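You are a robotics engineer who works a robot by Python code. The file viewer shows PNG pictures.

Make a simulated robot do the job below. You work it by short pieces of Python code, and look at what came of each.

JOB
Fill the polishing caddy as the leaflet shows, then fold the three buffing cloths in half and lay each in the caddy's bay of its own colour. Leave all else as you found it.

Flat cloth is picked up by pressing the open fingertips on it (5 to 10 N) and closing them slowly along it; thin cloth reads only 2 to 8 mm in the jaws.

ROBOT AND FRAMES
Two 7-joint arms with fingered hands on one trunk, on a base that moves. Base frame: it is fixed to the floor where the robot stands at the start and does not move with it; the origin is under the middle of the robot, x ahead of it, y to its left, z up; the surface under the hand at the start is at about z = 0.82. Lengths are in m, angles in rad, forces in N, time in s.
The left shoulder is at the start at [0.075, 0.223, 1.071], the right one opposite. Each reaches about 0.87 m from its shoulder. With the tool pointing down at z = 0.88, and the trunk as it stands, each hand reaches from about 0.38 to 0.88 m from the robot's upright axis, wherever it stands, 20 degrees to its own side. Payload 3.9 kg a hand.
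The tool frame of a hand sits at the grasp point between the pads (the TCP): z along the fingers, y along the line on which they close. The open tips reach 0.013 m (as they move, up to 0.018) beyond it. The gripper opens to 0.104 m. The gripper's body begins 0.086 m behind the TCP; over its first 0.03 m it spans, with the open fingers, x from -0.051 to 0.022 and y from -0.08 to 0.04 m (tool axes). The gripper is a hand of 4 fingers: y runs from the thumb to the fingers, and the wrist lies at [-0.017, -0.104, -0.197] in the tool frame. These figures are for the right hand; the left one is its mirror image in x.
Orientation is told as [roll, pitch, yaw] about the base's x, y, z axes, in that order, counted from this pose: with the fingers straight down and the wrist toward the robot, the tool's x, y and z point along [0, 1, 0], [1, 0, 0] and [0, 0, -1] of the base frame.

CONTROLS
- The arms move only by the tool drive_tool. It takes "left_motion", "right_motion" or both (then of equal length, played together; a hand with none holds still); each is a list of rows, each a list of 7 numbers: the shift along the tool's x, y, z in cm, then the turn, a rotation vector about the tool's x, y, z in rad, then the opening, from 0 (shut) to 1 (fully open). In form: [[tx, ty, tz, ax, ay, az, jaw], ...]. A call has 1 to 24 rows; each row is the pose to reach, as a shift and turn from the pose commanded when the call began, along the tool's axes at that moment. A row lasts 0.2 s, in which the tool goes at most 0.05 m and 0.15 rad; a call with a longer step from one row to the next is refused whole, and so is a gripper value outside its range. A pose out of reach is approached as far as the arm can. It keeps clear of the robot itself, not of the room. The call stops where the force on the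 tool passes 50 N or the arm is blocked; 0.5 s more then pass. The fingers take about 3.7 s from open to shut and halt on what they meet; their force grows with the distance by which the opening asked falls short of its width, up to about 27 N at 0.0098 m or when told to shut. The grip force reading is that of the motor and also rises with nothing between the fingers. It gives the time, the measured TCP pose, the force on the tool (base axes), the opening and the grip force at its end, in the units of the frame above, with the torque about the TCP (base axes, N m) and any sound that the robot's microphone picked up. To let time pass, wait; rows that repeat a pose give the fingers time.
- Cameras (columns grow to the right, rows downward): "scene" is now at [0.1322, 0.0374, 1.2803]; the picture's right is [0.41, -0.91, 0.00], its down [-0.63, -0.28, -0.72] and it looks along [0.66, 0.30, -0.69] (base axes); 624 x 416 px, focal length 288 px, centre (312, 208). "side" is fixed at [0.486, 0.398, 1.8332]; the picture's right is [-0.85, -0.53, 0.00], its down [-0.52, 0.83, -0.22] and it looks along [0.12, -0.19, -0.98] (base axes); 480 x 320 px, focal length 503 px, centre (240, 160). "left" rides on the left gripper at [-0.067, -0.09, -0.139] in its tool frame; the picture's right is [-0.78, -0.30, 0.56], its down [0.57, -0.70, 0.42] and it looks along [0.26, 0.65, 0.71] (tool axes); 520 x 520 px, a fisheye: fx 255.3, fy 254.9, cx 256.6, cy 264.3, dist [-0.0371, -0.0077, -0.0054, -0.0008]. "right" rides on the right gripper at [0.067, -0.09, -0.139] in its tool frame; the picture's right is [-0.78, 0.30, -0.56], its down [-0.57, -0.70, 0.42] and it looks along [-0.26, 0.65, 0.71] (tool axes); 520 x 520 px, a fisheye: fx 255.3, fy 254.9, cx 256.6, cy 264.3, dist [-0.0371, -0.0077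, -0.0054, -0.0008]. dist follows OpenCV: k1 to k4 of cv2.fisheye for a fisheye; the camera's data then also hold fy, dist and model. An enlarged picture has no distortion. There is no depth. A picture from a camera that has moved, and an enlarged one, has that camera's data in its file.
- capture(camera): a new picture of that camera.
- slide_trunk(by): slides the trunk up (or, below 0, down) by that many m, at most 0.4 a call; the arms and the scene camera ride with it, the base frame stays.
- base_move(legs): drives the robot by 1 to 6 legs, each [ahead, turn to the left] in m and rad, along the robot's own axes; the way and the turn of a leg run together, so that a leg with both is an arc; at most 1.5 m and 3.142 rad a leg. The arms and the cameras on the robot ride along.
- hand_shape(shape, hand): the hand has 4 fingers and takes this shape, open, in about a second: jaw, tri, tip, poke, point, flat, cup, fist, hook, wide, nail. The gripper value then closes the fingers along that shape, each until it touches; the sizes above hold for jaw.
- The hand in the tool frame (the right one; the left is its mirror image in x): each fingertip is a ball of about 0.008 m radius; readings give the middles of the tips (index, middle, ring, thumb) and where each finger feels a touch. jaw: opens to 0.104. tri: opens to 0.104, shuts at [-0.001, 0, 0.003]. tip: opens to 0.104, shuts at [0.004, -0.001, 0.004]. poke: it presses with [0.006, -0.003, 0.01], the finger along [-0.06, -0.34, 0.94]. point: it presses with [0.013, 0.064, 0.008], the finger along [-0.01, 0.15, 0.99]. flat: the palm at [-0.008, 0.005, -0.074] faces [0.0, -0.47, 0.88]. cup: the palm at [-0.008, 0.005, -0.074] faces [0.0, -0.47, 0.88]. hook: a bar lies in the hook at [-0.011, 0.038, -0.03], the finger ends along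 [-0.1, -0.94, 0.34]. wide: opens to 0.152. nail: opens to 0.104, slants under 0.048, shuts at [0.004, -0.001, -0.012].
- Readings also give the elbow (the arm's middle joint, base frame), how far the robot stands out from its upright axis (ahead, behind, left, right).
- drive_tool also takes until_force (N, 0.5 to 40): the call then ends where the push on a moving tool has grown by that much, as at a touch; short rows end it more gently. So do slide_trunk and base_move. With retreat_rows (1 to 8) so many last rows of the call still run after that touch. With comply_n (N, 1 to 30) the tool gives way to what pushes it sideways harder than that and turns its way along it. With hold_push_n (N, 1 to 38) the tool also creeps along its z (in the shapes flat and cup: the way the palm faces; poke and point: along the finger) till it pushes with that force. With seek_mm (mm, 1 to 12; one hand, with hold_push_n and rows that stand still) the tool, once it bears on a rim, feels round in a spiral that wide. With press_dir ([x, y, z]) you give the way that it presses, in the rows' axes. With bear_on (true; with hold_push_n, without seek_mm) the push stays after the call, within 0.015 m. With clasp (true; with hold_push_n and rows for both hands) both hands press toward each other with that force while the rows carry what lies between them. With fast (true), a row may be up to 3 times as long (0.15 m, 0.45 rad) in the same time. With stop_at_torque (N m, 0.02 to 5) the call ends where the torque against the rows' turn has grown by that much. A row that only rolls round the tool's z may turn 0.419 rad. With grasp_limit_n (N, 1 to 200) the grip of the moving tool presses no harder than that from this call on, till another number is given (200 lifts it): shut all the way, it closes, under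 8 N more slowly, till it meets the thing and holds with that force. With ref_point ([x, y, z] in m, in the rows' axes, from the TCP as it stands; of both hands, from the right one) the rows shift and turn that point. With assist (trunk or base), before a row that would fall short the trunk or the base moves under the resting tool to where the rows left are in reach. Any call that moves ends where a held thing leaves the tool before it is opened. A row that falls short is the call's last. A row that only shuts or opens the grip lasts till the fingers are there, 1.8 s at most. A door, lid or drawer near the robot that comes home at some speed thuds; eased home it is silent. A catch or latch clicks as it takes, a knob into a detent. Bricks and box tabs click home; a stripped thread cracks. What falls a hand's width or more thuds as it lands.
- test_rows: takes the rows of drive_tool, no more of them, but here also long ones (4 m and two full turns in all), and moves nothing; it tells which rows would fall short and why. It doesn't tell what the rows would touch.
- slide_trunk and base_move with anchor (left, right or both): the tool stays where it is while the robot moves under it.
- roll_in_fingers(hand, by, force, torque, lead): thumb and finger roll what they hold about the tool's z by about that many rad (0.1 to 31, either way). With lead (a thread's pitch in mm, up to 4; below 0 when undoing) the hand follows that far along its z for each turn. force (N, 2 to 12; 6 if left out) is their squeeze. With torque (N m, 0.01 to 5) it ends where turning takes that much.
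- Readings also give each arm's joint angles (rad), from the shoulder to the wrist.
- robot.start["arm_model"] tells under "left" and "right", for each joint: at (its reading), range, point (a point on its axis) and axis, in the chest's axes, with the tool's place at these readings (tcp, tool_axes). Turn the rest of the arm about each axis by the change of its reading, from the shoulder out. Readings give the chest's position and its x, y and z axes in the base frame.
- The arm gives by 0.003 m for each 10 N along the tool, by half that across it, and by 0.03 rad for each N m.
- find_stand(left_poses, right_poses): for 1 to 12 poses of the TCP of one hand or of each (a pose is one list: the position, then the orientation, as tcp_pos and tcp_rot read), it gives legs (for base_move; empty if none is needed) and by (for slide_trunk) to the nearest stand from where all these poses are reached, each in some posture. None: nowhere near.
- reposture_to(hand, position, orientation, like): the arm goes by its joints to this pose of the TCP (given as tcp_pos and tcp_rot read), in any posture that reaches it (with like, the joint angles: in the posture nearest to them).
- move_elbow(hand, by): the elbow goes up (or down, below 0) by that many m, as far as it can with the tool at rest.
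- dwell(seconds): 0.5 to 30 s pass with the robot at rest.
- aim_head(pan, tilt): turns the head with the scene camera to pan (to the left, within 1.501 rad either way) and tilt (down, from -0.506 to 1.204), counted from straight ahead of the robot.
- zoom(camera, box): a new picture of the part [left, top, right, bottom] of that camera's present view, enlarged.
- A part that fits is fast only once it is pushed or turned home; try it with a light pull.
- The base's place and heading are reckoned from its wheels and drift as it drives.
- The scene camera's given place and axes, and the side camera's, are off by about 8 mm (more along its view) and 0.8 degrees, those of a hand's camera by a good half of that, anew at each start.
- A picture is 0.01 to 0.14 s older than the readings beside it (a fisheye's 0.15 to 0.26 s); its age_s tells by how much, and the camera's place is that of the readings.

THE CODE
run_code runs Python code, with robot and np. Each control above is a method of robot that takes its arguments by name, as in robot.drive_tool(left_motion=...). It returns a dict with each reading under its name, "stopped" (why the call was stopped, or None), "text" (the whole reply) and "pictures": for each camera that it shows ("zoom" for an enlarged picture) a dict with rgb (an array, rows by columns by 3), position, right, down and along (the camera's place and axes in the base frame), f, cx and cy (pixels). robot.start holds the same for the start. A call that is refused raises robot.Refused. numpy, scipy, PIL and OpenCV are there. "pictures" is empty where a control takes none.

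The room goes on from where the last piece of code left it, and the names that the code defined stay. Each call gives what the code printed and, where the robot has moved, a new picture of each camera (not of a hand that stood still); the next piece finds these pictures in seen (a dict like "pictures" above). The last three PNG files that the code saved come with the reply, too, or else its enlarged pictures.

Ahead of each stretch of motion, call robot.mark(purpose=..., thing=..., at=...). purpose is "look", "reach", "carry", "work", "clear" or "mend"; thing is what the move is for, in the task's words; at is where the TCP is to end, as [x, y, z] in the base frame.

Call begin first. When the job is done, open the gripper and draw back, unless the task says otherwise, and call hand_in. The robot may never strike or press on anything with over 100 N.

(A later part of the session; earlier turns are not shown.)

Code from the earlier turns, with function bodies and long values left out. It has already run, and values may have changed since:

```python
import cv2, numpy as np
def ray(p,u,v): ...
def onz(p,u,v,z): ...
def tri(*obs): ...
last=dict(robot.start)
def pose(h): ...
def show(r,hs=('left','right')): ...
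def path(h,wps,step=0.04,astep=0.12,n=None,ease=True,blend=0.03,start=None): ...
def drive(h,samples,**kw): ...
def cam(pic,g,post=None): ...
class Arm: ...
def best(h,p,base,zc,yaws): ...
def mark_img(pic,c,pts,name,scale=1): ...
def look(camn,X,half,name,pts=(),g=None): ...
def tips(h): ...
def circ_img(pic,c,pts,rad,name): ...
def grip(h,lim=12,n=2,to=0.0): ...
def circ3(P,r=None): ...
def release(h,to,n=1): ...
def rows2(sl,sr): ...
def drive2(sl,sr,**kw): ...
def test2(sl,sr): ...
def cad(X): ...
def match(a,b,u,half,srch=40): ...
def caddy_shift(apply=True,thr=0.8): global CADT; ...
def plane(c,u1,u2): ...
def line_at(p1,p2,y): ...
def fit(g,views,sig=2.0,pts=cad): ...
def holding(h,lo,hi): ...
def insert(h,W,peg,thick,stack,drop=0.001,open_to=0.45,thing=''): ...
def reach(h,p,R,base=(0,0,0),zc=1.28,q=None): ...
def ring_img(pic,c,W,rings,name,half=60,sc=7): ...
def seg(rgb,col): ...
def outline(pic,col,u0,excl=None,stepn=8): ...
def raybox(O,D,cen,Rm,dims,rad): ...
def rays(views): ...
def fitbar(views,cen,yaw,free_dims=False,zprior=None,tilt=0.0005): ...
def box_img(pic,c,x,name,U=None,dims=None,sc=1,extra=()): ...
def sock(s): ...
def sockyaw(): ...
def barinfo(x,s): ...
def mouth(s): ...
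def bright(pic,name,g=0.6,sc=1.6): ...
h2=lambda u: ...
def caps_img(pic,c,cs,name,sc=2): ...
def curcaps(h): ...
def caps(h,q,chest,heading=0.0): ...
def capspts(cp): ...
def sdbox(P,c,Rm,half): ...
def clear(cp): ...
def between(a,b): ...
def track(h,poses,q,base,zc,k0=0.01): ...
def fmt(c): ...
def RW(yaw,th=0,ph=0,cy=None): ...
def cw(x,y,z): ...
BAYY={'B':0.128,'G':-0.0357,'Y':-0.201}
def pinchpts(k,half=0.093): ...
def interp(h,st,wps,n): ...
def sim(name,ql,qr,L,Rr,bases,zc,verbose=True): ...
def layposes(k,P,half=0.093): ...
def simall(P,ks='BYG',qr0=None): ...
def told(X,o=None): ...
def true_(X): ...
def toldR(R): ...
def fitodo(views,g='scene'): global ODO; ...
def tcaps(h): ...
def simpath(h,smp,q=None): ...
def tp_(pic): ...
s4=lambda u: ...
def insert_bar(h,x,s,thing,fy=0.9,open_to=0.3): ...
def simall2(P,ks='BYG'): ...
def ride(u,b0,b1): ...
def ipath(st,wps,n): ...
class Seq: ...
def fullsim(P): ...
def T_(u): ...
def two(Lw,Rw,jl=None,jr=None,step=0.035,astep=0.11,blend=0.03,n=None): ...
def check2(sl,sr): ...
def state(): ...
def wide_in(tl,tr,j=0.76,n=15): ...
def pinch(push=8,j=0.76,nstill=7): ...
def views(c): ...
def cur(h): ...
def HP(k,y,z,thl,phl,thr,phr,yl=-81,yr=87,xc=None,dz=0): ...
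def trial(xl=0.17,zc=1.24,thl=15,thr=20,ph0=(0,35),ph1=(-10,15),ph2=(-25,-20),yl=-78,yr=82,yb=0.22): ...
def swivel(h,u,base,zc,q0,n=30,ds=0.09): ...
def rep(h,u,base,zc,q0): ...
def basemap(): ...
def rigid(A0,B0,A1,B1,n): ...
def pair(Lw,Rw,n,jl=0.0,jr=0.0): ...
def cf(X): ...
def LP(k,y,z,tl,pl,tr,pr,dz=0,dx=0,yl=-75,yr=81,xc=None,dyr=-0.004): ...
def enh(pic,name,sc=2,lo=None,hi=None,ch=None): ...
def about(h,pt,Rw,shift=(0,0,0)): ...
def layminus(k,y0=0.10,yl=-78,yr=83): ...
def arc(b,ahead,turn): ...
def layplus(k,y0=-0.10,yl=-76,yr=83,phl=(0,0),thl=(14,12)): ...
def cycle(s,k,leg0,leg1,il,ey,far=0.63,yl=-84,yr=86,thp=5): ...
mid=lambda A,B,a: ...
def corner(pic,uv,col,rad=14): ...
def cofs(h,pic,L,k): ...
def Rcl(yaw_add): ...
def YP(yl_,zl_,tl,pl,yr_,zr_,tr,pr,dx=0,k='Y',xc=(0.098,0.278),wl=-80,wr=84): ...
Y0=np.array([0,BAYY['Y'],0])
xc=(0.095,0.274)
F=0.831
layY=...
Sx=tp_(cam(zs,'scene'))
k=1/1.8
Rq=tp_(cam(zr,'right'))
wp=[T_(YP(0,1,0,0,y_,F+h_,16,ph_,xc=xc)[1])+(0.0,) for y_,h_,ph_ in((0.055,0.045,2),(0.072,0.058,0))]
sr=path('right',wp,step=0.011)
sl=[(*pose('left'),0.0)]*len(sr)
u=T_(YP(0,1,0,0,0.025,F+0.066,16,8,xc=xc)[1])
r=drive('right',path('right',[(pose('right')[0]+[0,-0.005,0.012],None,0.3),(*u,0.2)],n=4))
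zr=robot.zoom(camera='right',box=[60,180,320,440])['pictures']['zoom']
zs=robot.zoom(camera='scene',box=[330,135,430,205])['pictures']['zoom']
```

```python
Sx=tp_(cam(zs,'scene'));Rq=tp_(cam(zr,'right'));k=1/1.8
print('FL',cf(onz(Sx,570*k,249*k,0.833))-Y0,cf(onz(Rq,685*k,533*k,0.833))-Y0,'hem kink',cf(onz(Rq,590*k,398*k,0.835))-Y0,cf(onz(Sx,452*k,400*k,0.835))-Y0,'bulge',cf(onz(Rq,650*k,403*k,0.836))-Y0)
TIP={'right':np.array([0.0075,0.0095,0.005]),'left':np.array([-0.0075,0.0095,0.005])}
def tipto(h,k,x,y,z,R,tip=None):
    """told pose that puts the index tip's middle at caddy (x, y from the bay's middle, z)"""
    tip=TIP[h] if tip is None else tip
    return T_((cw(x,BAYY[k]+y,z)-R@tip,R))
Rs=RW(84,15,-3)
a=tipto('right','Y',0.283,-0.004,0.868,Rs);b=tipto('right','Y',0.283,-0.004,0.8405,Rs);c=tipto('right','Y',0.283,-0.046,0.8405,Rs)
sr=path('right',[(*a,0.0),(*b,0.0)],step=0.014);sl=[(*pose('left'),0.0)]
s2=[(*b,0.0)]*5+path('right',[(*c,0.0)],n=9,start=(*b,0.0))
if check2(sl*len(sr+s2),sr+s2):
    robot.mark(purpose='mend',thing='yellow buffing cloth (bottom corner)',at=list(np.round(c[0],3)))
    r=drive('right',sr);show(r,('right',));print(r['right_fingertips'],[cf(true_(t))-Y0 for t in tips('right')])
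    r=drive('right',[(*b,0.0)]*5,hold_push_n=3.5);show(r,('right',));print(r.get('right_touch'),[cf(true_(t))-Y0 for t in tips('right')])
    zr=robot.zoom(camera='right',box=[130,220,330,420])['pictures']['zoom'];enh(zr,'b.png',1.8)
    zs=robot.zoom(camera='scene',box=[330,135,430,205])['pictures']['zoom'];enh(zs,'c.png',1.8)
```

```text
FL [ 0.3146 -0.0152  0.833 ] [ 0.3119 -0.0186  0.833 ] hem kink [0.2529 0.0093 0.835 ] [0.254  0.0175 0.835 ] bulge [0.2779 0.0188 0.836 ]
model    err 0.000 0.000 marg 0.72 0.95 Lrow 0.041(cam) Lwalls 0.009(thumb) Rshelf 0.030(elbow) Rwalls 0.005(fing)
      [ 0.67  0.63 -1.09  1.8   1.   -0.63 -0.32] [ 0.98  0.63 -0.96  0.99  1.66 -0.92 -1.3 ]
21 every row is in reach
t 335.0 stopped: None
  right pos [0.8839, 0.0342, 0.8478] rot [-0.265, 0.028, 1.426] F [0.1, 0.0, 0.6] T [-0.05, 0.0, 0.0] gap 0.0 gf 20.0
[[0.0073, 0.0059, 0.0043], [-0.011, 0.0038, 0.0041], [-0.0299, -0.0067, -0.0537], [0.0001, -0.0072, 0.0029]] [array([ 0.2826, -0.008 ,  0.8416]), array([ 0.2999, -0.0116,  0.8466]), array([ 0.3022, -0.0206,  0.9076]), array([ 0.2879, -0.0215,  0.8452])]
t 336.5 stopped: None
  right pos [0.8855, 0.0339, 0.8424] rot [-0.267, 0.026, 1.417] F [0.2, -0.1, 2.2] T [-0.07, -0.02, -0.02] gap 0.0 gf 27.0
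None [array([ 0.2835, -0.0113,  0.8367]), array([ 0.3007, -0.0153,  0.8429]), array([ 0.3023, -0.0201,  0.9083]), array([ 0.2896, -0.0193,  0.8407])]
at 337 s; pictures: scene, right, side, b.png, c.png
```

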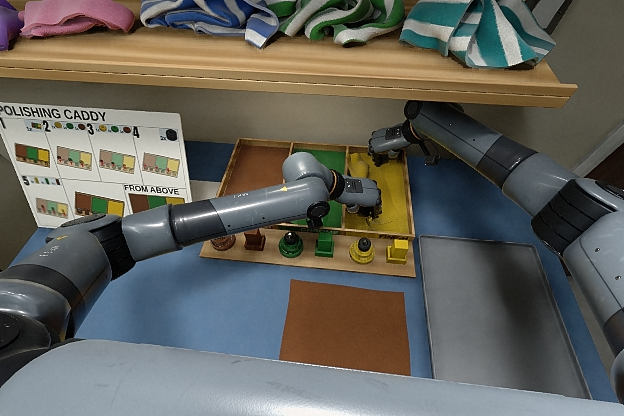

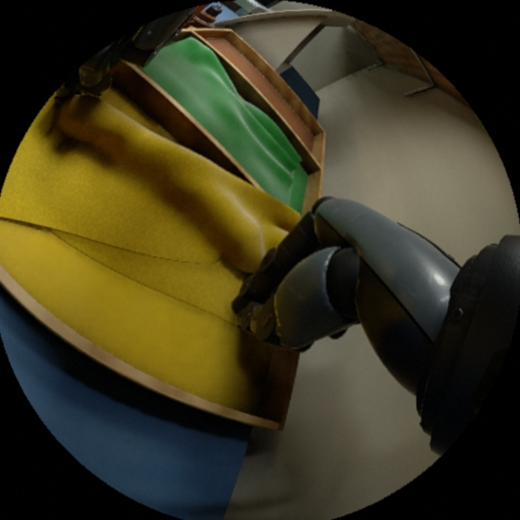

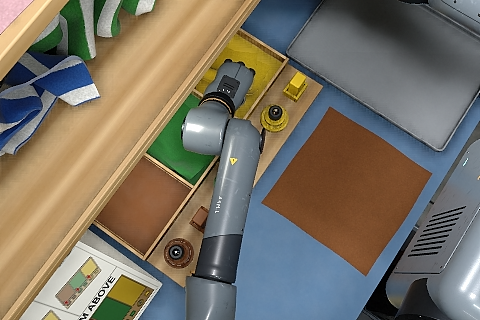

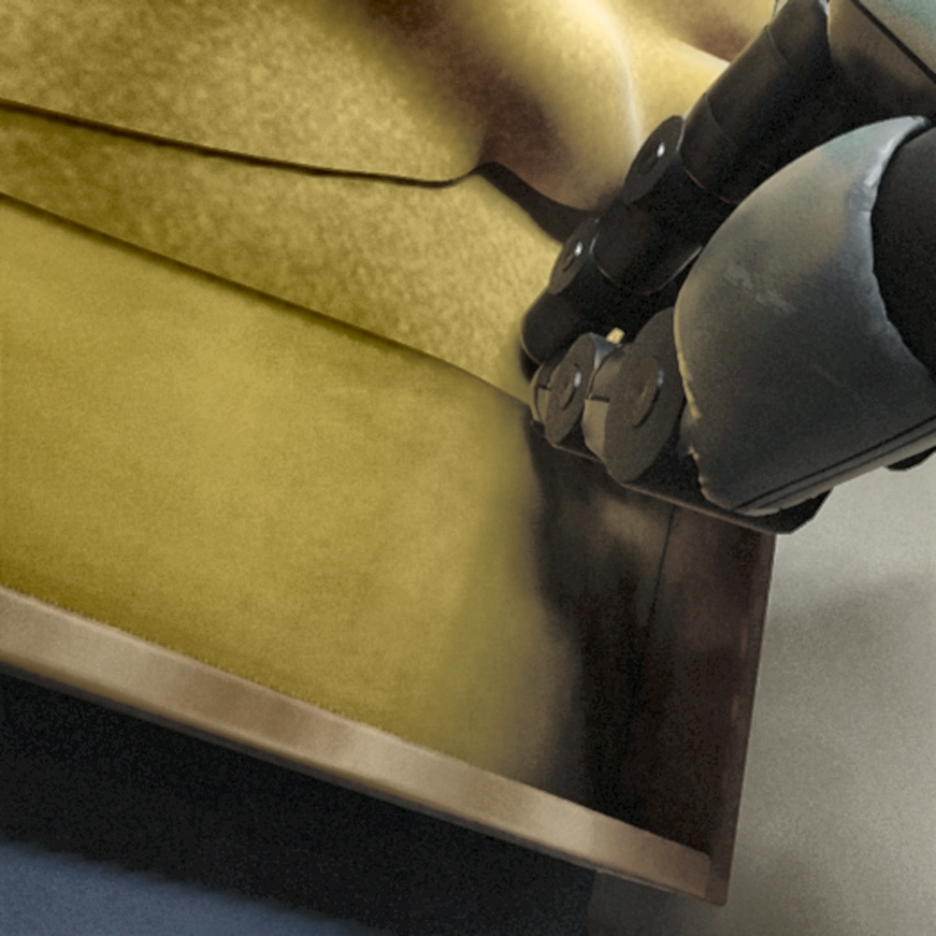

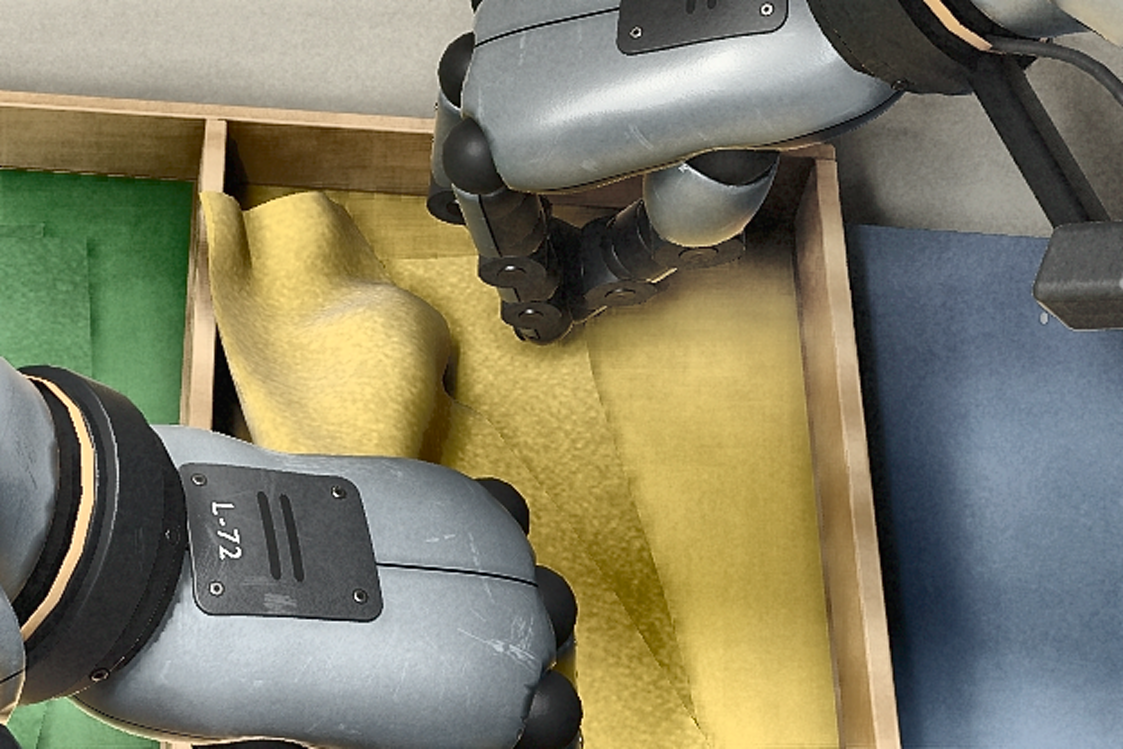

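```python
Sx=cam(zs,'scene');Rq=cam(zr,'right');k=1/1.8;p,R=pose('right')
for nm,a_,b_ in(('th1',(622,292),(566,385)),('th2',(700,255),(643,390)),('ix1',(528,315),(572,257)),('ix2',(511,268),(655,157))):
    X,e_=tri((Sx,a_[0]*k,a_[1]*k),(Rq,b_[0]*k,b_[1]*k));print(nm,np.round(R.T@(X-p),4),cf(true_(X))-Y0,e_)
# the same from the right camera alone, on the plane of the caps
for nm,b_,xx in(('th1',(566,385),0.010),('th2',(643,390),0.013),('ix1',(572,257),0.019),('ix2',(655,157),0.021)):
    o,dd=ray(Rq,b_[0]*k,b_[1]*k);ot=R.T@(o-p);dt=R.T@dd;X=ot+dt*(xx-ot[0])/dt[0];print(nm,np.round(X,4),cf(true_(p+R@X))-Y0)
ix=tips('right')[0]
for ph,yw in((-15,84),(-22,84),(-15,68),(-20,70)):
    Re=RW(yw,15,ph);tp=R.T@(ix-p);e=tipto('right','Y',0.2835,-0.050,0.8367,Re,tp);sr=path('right',[(*e,0.0)],n=8)
    print(ph,yw,end=' ');check2([(*pose('left'),0.0)]*8,sr)
```

```text
th1 [ 0.0071 -0.0112 -0.0118] [ 0.2785 -0.0243  0.8522] [0.0014 0.0014]
th2 [ 0.012  -0.026  -0.0459] [ 0.2635 -0.0368  0.8841] [0.0001 0.0001]
ix1 [ 0.0159  0.0121 -0.011 ] [ 0.2727 -0.0004  0.8485] [0.0005 0.0005]
ix2 [ 0.0183  0.0192 -0.0377] [0.2642 0.0084 0.8734] [0.0007 0.0007]
th1 [ 0.01   -0.0139 -0.0152] [ 0.2746 -0.0265  0.8548]
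th2 [ 0.013  -0.0273 -0.0477] [ 0.2619 -0.0379  0.8857]
ix1 [ 0.019   0.0061 -0.0185] [ 0.2671 -0.0057  0.8551]
ix2 [ 0.021   0.014  -0.0424] [0.2598 0.0037 0.8774]
-15 84 model    err 0.000 0.000 marg 0.72 0.93 Lrow 0.041(cam) Lwalls 0.009(thumb) Rshelf 0.033(elbow) Rwalls -0.006(fing)
      [ 0.67  0.64 -1.1   1.8   1.   -0.63 -0.32] [ 1.06  0.6  -1.13  1.01  1.48 -0.91 -1.1 ]
8 every row is in reach
-22 84 model    err 0.000 0.000 marg 0.72 0.94 Lrow 0.041(cam) Lwalls 0.009(thumb) Rshelf 0.028(elbow) Rwalls -0.010(fing)
      [ 0.67  0.64 -1.1   1.8   1.   -0.63 -0.32] [ 1.1   0.57 -1.22  1.02  1.39 -0.94 -1.  ]
8 every row is in reach
-15 68 model    err 0.000 0.000 marg 0.72 0.96 Lrow 0.041(cam) Lwalls 0.009(thumb) Rshelf 0.043(elbow) Rwalls -0.003(fing)
      [ 0.67  0.64 -1.1   1.8   1.   -0.63 -0.32] [ 0.99  0.7  -1.17  1.22  1.26 -0.73 -0.65]
8 every row is in reach
-20 70 model    err 0.000 0.000 marg 0.72 0.96 Lrow 0.041(cam) Lwalls 0.009(thumb) Rshelf 0.043(elbow) Rwalls -0.006(fing)
      [ 0.67  0.64 -1.1   1.8   1.   -0.63 -0.32] [ 1.03  0.67 -1.22  1.2   1.21 -0.79 -0.63]
8 every row is in reach
at 340 s; pictures: scene, side
```

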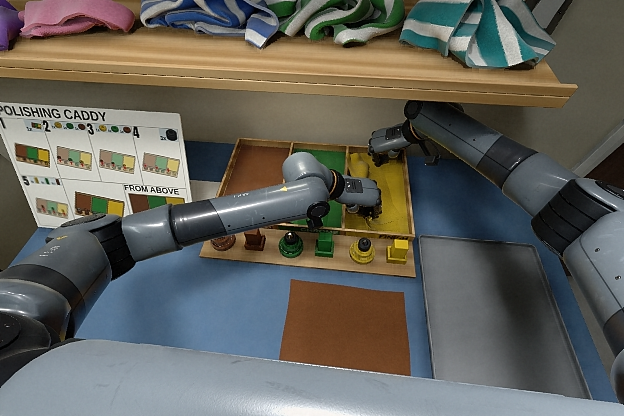

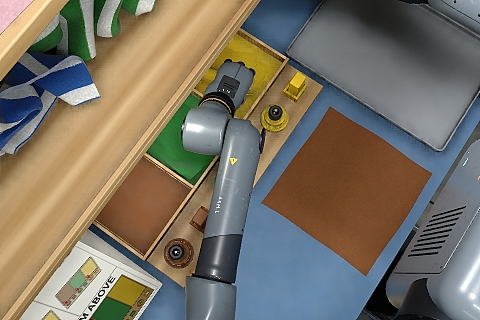

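```python
p,R=pose('right');tp=R.T@(tips('right')[0]-p);z0=true_(tips('right')[0])[2]
e=tipto('right','Y',0.285,-0.051,z0-0.0005,RW(82,15,-9),tp)
sr=path('right',[(*e,0.0)],n=10)
r=drive('right',sr,hold_push_n=3.5);show(r);print([cf(true_(t))-Y0 for t in tips('right')])
zr=robot.zoom(camera='right',box=[40,150,330,420])['pictures']['zoom'];enh(zr,'b.png',1.8)
zs=robot.zoom(camera='scene',box=[300,135,450,240])['pictures']['zoom'];enh(zs,'c.png',1.8)
```

```text
t 343.9 stopped: None
  left pos [0.6937, 0.0889, 0.8548] rot [0.134, -0.236, -1.444] F [-0.1, 0.3, 0.4] T [0.06, -0.01, -0.01] gap 0.0007 gf 27.0
  right pos [0.8845, -0.0056, 0.8432] rot [-0.279, 0.121, 1.382] F [1.2, 1.3, 3.0] T [-0.02, 0.04, 0.0] gap 0.0 gf 27.3
[array([ 0.2846, -0.0511,  0.8372]), array([ 0.3016, -0.0565,  0.845 ]), array([ 0.3015, -0.0511,  0.9131]), array([ 0.2909, -0.0588,  0.8421])]
at 345 s; pictures: scene, right, side, b.png, c.png
```

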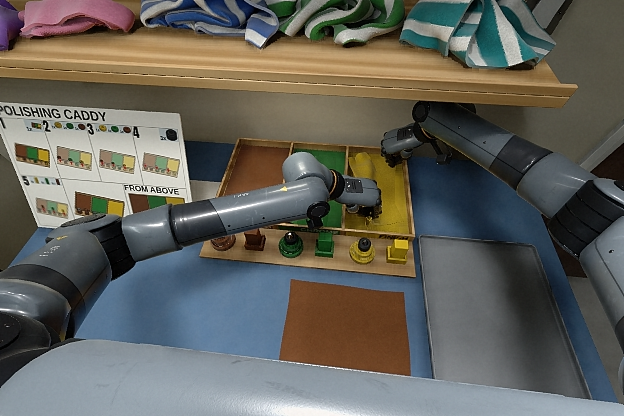

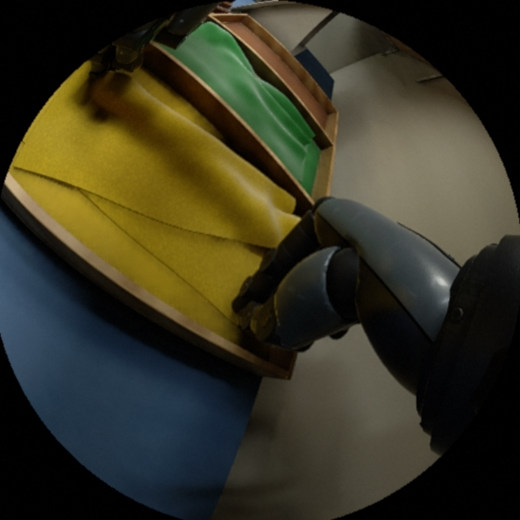

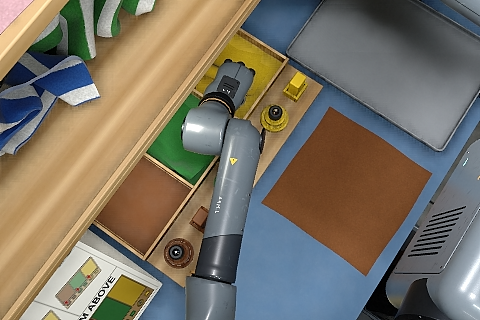

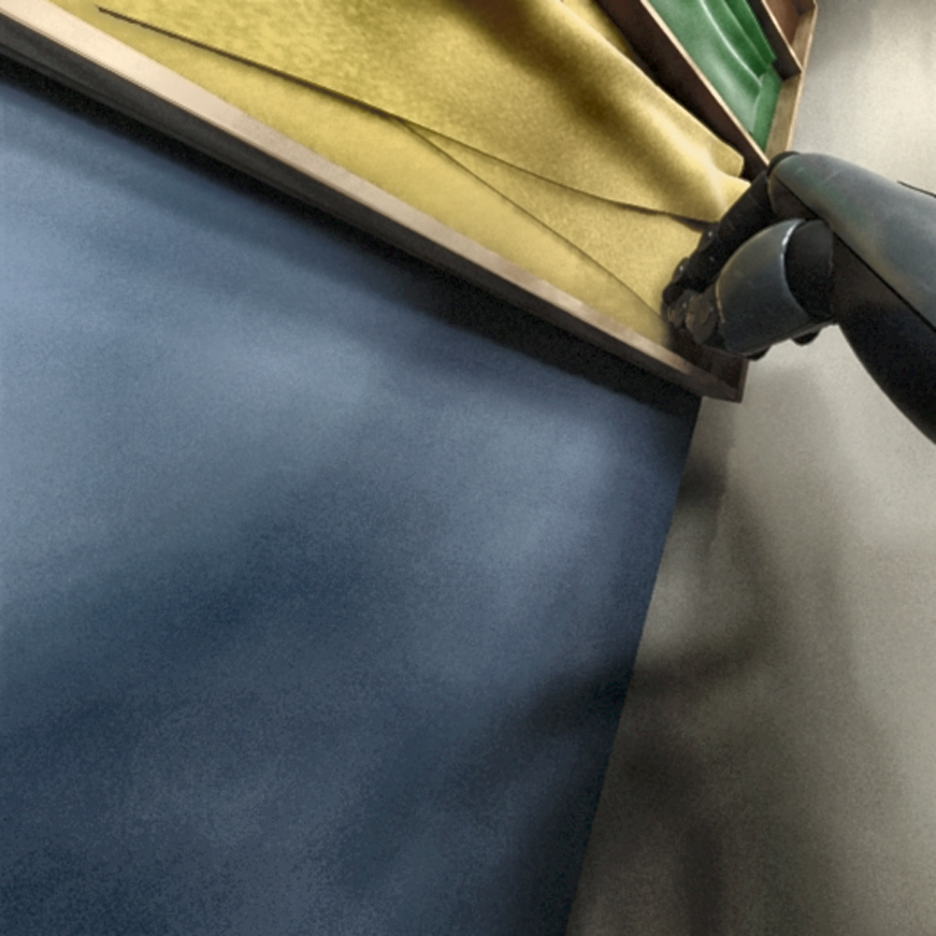

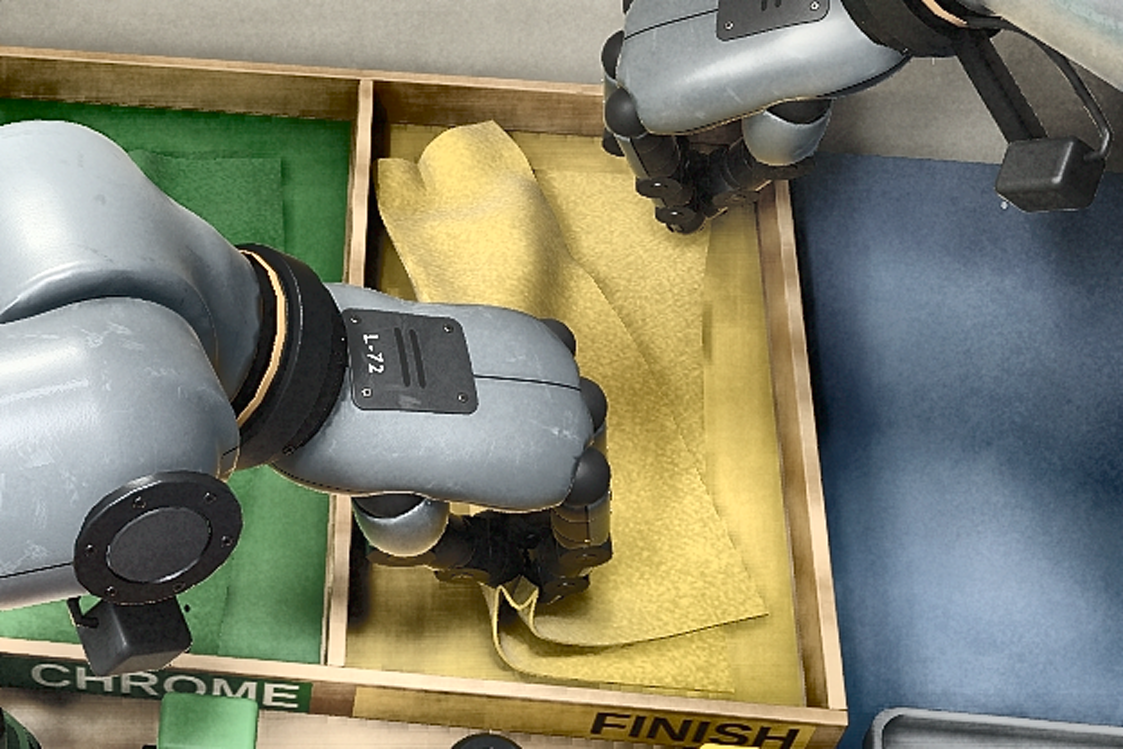

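```python
zr=robot.zoom(camera='right',box=[190,170,330,310])['pictures']['zoom'];enh(zr,'b.png',1.8)
Sx=tp_(cam(zs,'scene'));Rq=tp_(cam(zr,'right'));k=1/1.8
for nm,uv in dict(FR=(494,122),h1=(520,150),h2=(540,190),h3=(570,255),h4=(650,360),NR=(768,614),NL=(733,691),b1=(703,300),b2=(712,225)).items():print(nm,cf(onz(Sx,uv[0]*k,uv[1]*k,0.835))-Y0,cf(onz(Sx,uv[0]*k,uv[1]*k,0.848))-Y0)
```

```text
FR [0.3339 0.0297 0.835 ] [0.3202 0.0315 0.848 ]
h1 [0.3185 0.019  0.835 ] [0.3052 0.021  0.848 ]
h2 [0.2965 0.011  0.835 ] [0.2836 0.0132 0.848 ]
h3 [ 0.262  -0.0005  0.835 ] [0.2498 0.0019 0.848 ]
h4 [ 0.2108 -0.0298  0.835 ] [ 0.1998 -0.0268  0.848 ]
NR [ 0.0992 -0.0662  0.835 ] [ 0.0906 -0.0624  0.848 ]
NL [ 0.0666 -0.0521  0.835 ] [ 0.0586 -0.0486  0.848 ]
b1 [ 0.2433 -0.0515  0.835 ] [ 0.2316 -0.048   0.848 ]
b2 [ 0.2838 -0.0572  0.835 ] [ 0.2712 -0.0536  0.848 ]
at 347 s; pictures: b.png
```

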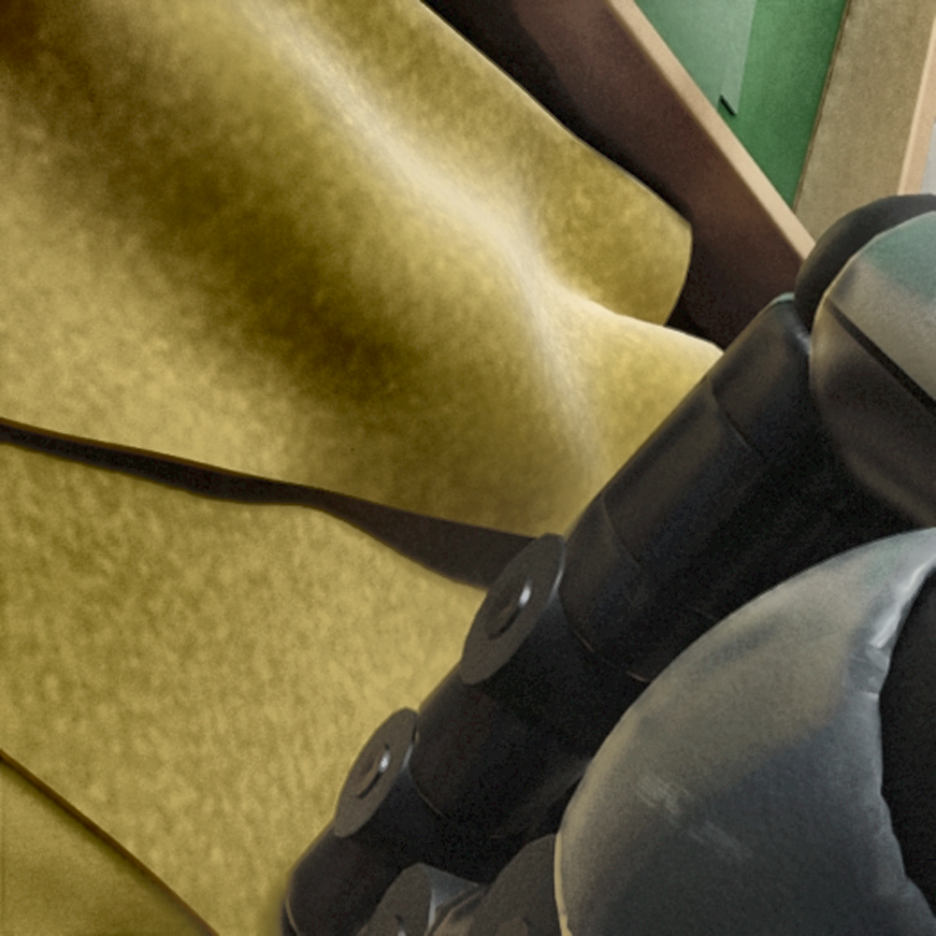

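```python
Rs=RW(82,15,-3);p,R=pose('right');tp=R.T@(tips('right')[0]-p);print(tp)
w0=tipto('right','Y',0.285,-0.047,0.856,RW(82,15,-7),tp);w1=tipto('right','Y',0.281,-0.015,0.872,Rs,tp);w2=tipto('right','Y',0.277,0.021,0.868,Rs,tp);b=tipto('right','Y',0.277,0.020,0.842,Rs,tp)
sr=path('right',[(*w0,0.0),(*w1,0.0),(*w2,0.0),(*b,0.0)],step=0.016,blend=0.012)
if check2([(*pose('left'),0.0)]*len(sr),sr):
    robot.mark(purpose='mend',thing='yellow buffing cloth (top corner)',at=list(np.round(b[0],3)))
    r=drive('right',sr);show(r,('right',))
    r=drive('right',[(*b,0.0)]*5,hold_push_n=3.5);show(r,('right',));print(r.get('right_touch'),[cf(true_(t))-Y0 for t in tips('right')])
    zr=robot.zoom(camera='right',box=[130,220,330,420])['pictures']['zoom'];enh(zr,'b.png',1.8)
    zs=robot.zoom(camera='scene',box=[330,135,430,205])['pictures']['zoom'];enh(zs,'c.png',1.8)
```

```text
[0.0076 0.0027 0.0038]
model    err 0.000 0.000 marg 0.72 0.96 Lrow 0.041(cam) Lwalls 0.009(thumb) Rshelf 0.032(elbow) Rwalls 0.006(fing)
      [ 0.67  0.64 -1.1   1.8   1.   -0.63 -0.32] [ 1.01  0.55 -1.04  1.06  1.56 -0.83 -1.08]
9 every row is in reach
t 351.0 stopped: None
  right pos [0.8807, 0.0661, 0.8475] rot [-0.265, 0.016, 1.384] F [0.4, 0.6, 0.9] T [-0.12, 0.06, 0.01] gap 0.0 gf 27.0
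t 352.1 stopped: None
  right pos [0.8811, 0.0643, 0.8445] rot [-0.265, 0.016, 1.382] F [-0.1, 0.1, 1.5] T [-0.05, 0.02, 0.01] gap 0.0 gf 26.8
None [array([0.2785, 0.0201, 0.8392]), array([0.2951, 0.014 , 0.8445]), array([0.2956, 0.0122, 0.9142]), array([0.2838, 0.0141, 0.8443])]
at 353 s; pictures: scene, right, side, b.png, c.png
```

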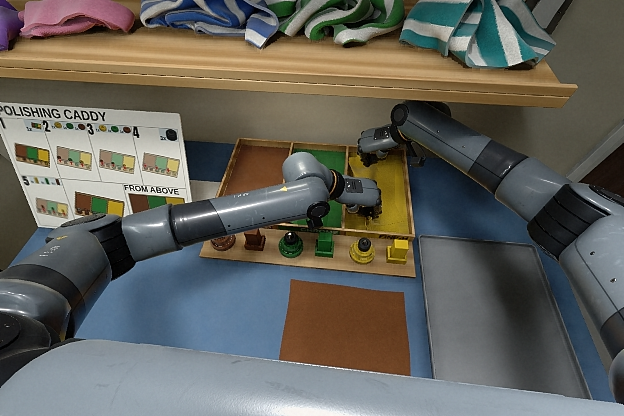

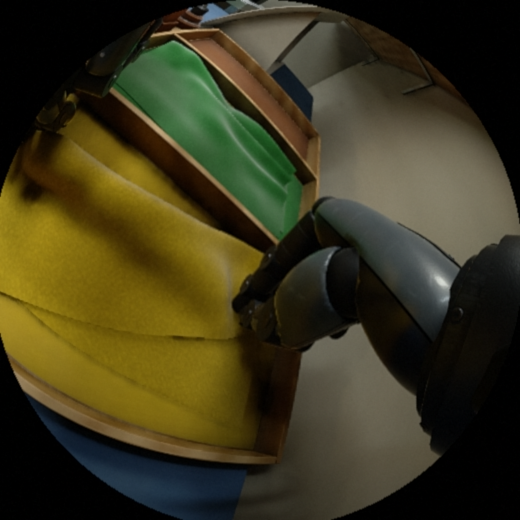

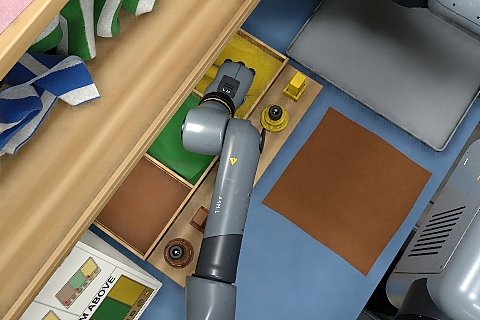

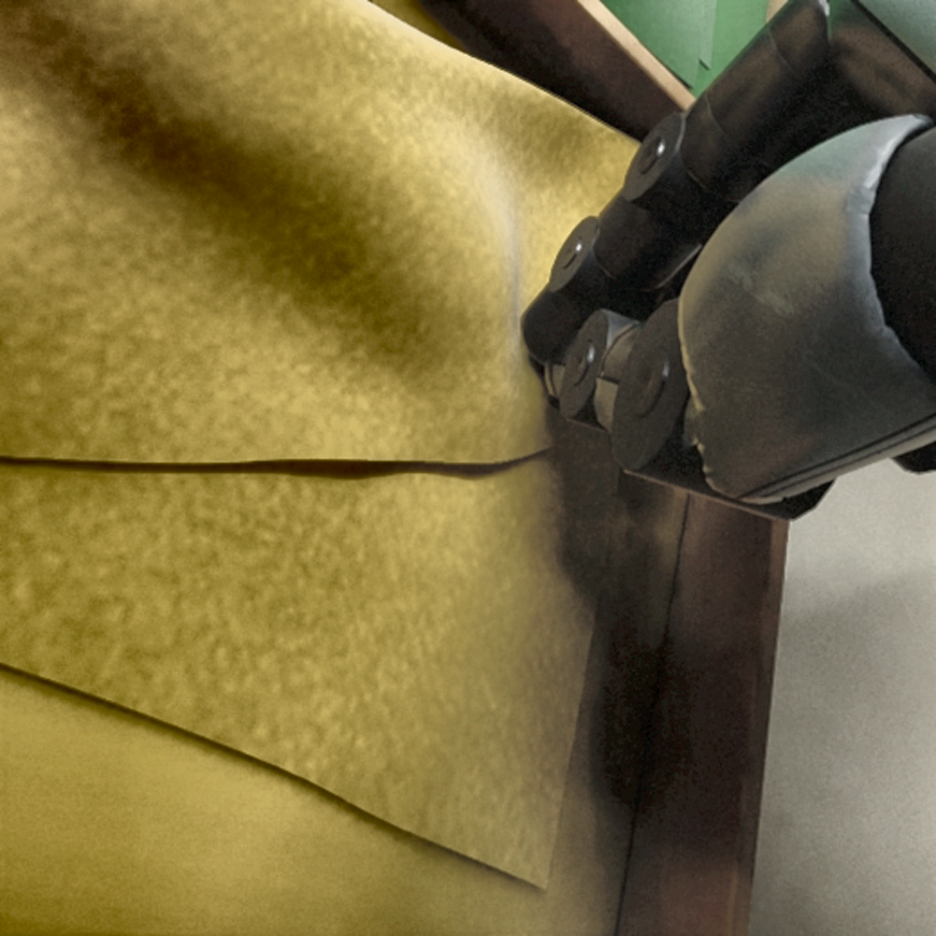

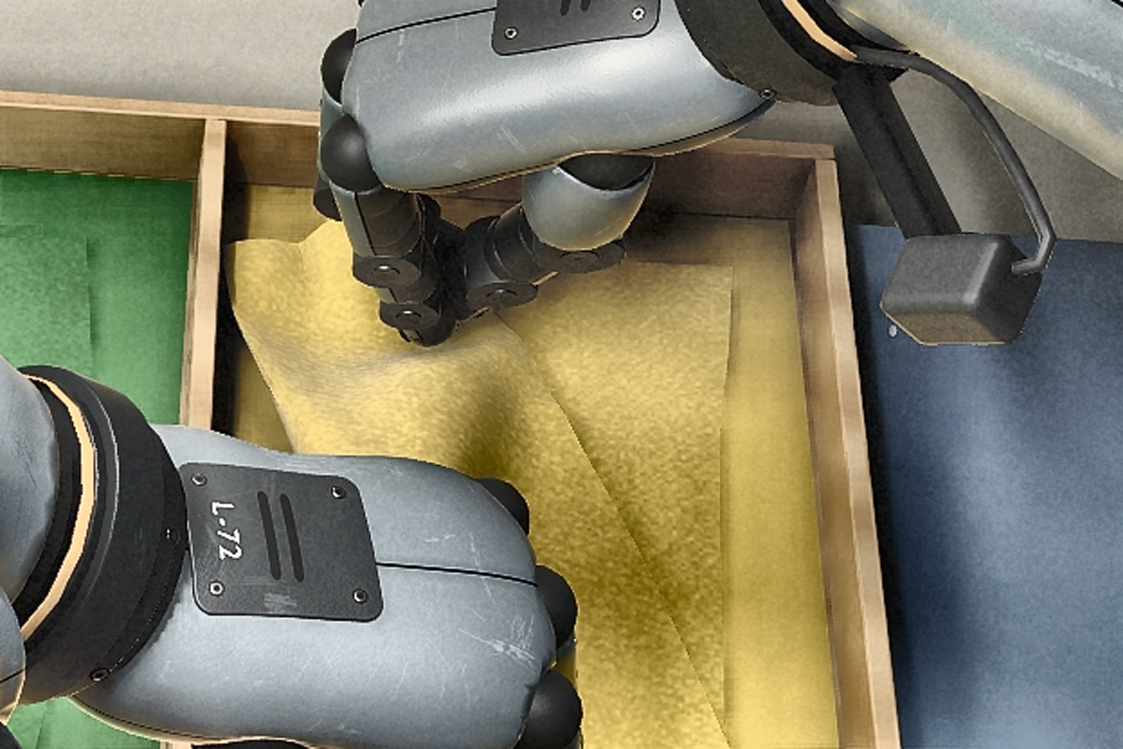

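```python
p,R=pose('right');tp=R.T@(tips('right')[0]-p);z0=true_(tips('right')[0])[2]
m_=tipto('right','Y',0.279,-0.010,z0-0.0005,RW(80,15,-5),tp);e=tipto('right','Y',0.274,-0.038,z0-0.0005,RW(78,15,-8),tp)
sr=[(p,R,0.0)]*3+path('right',[(*m_,0.0),(*e,0.0)],n=14)
r=drive('right',sr,hold_push_n=3.5);show(r);print([cf(true_(t))-Y0 for t in tips('right')])
zr=robot.zoom(camera='right',box=[0,130,300,400])['pictures']['zoom'];enh(zr,'b.png',1.8)
zs=robot.zoom(camera='scene',box=[300,135,450,240])['pictures']['zoom'];enh(zs,'c.png',1.8)
```

```text
t 358.5 stopped: None
  left pos [0.6936, 0.0892, 0.8549] rot [0.134, -0.236, -1.444] F [-0.2, 0.2, 0.0] T [0.03, -0.03, 0.0] gap 0.0007 gf 27.0
  right pos [0.8735, 0.007, 0.8435] rot [-0.287, 0.08, 1.323] F [1.1, 0.8, 2.8] T [-0.01, 0.09, 0.03] gap 0.0 gf 27.1
[array([ 0.2741, -0.0376,  0.8378]), array([ 0.2903, -0.0443,  0.8438]), array([ 0.29  , -0.0414,  0.9134]), array([ 0.279 , -0.0436,  0.8434])]
at 359 s; pictures: scene, right, side, b.png, c.png
```

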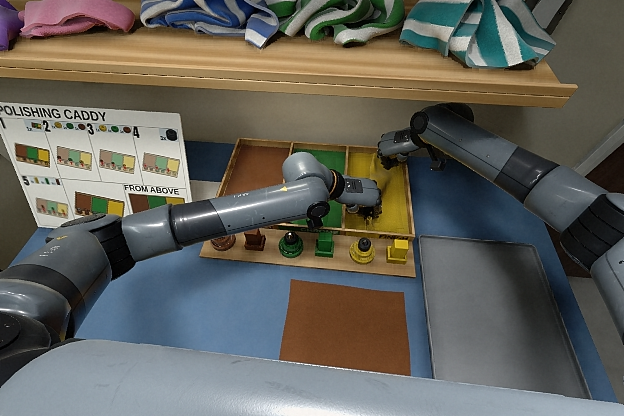

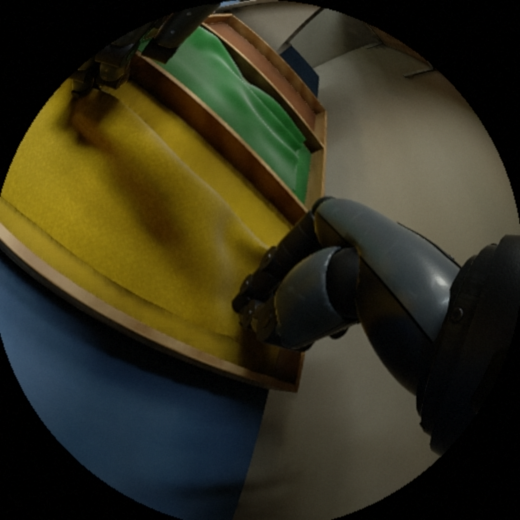

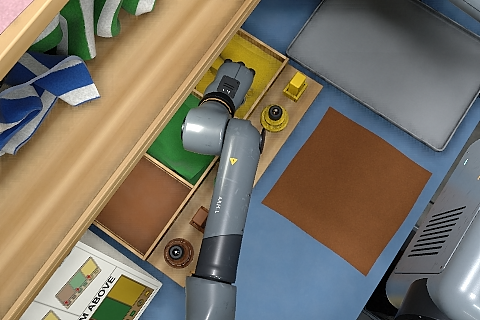

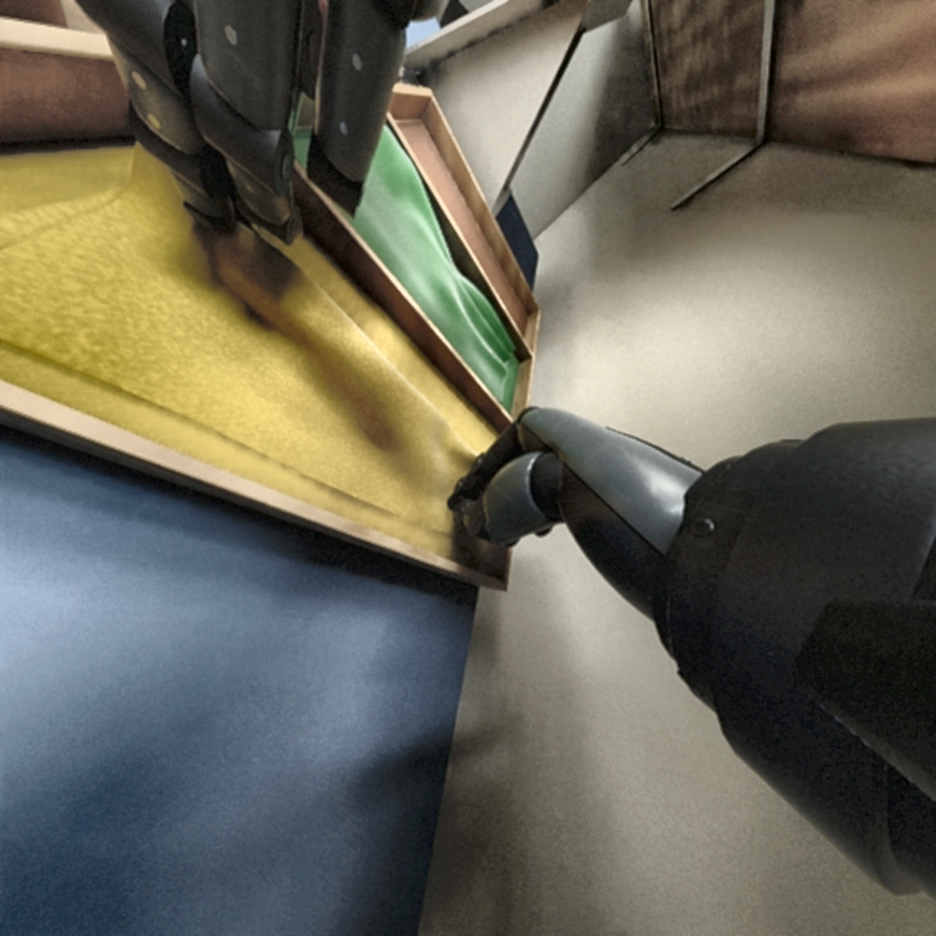

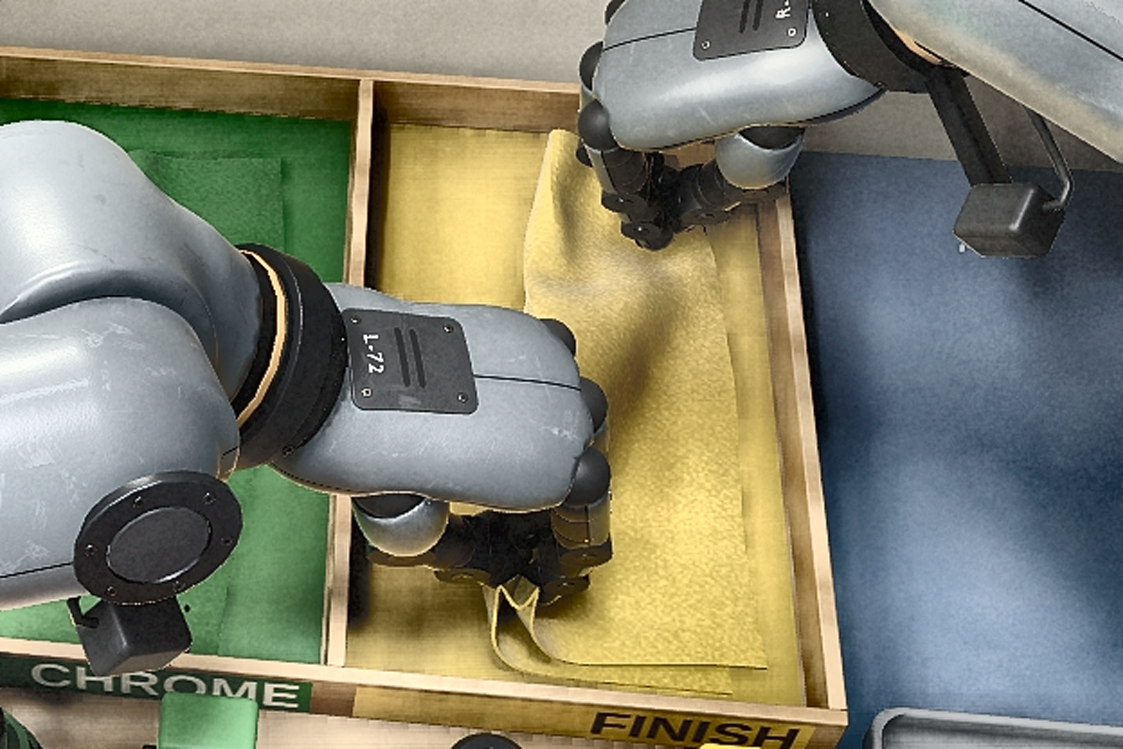

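```python
zs=robot.zoom(camera='scene',box=[350,140,422,188])['pictures']['zoom'];enh(zs,'c.png',1.8)
zl=robot.zoom(camera='left',box=[130,310,250,420])['pictures']['zoom'];enh(zl,'a.png',1.8)
zr=robot.zoom(camera='right',box=[150,190,310,370])['pictures']['zoom'];enh(zr,'b.png',1.8)
```

```text
at 362 s; pictures: c.png, a.png, b.png
```

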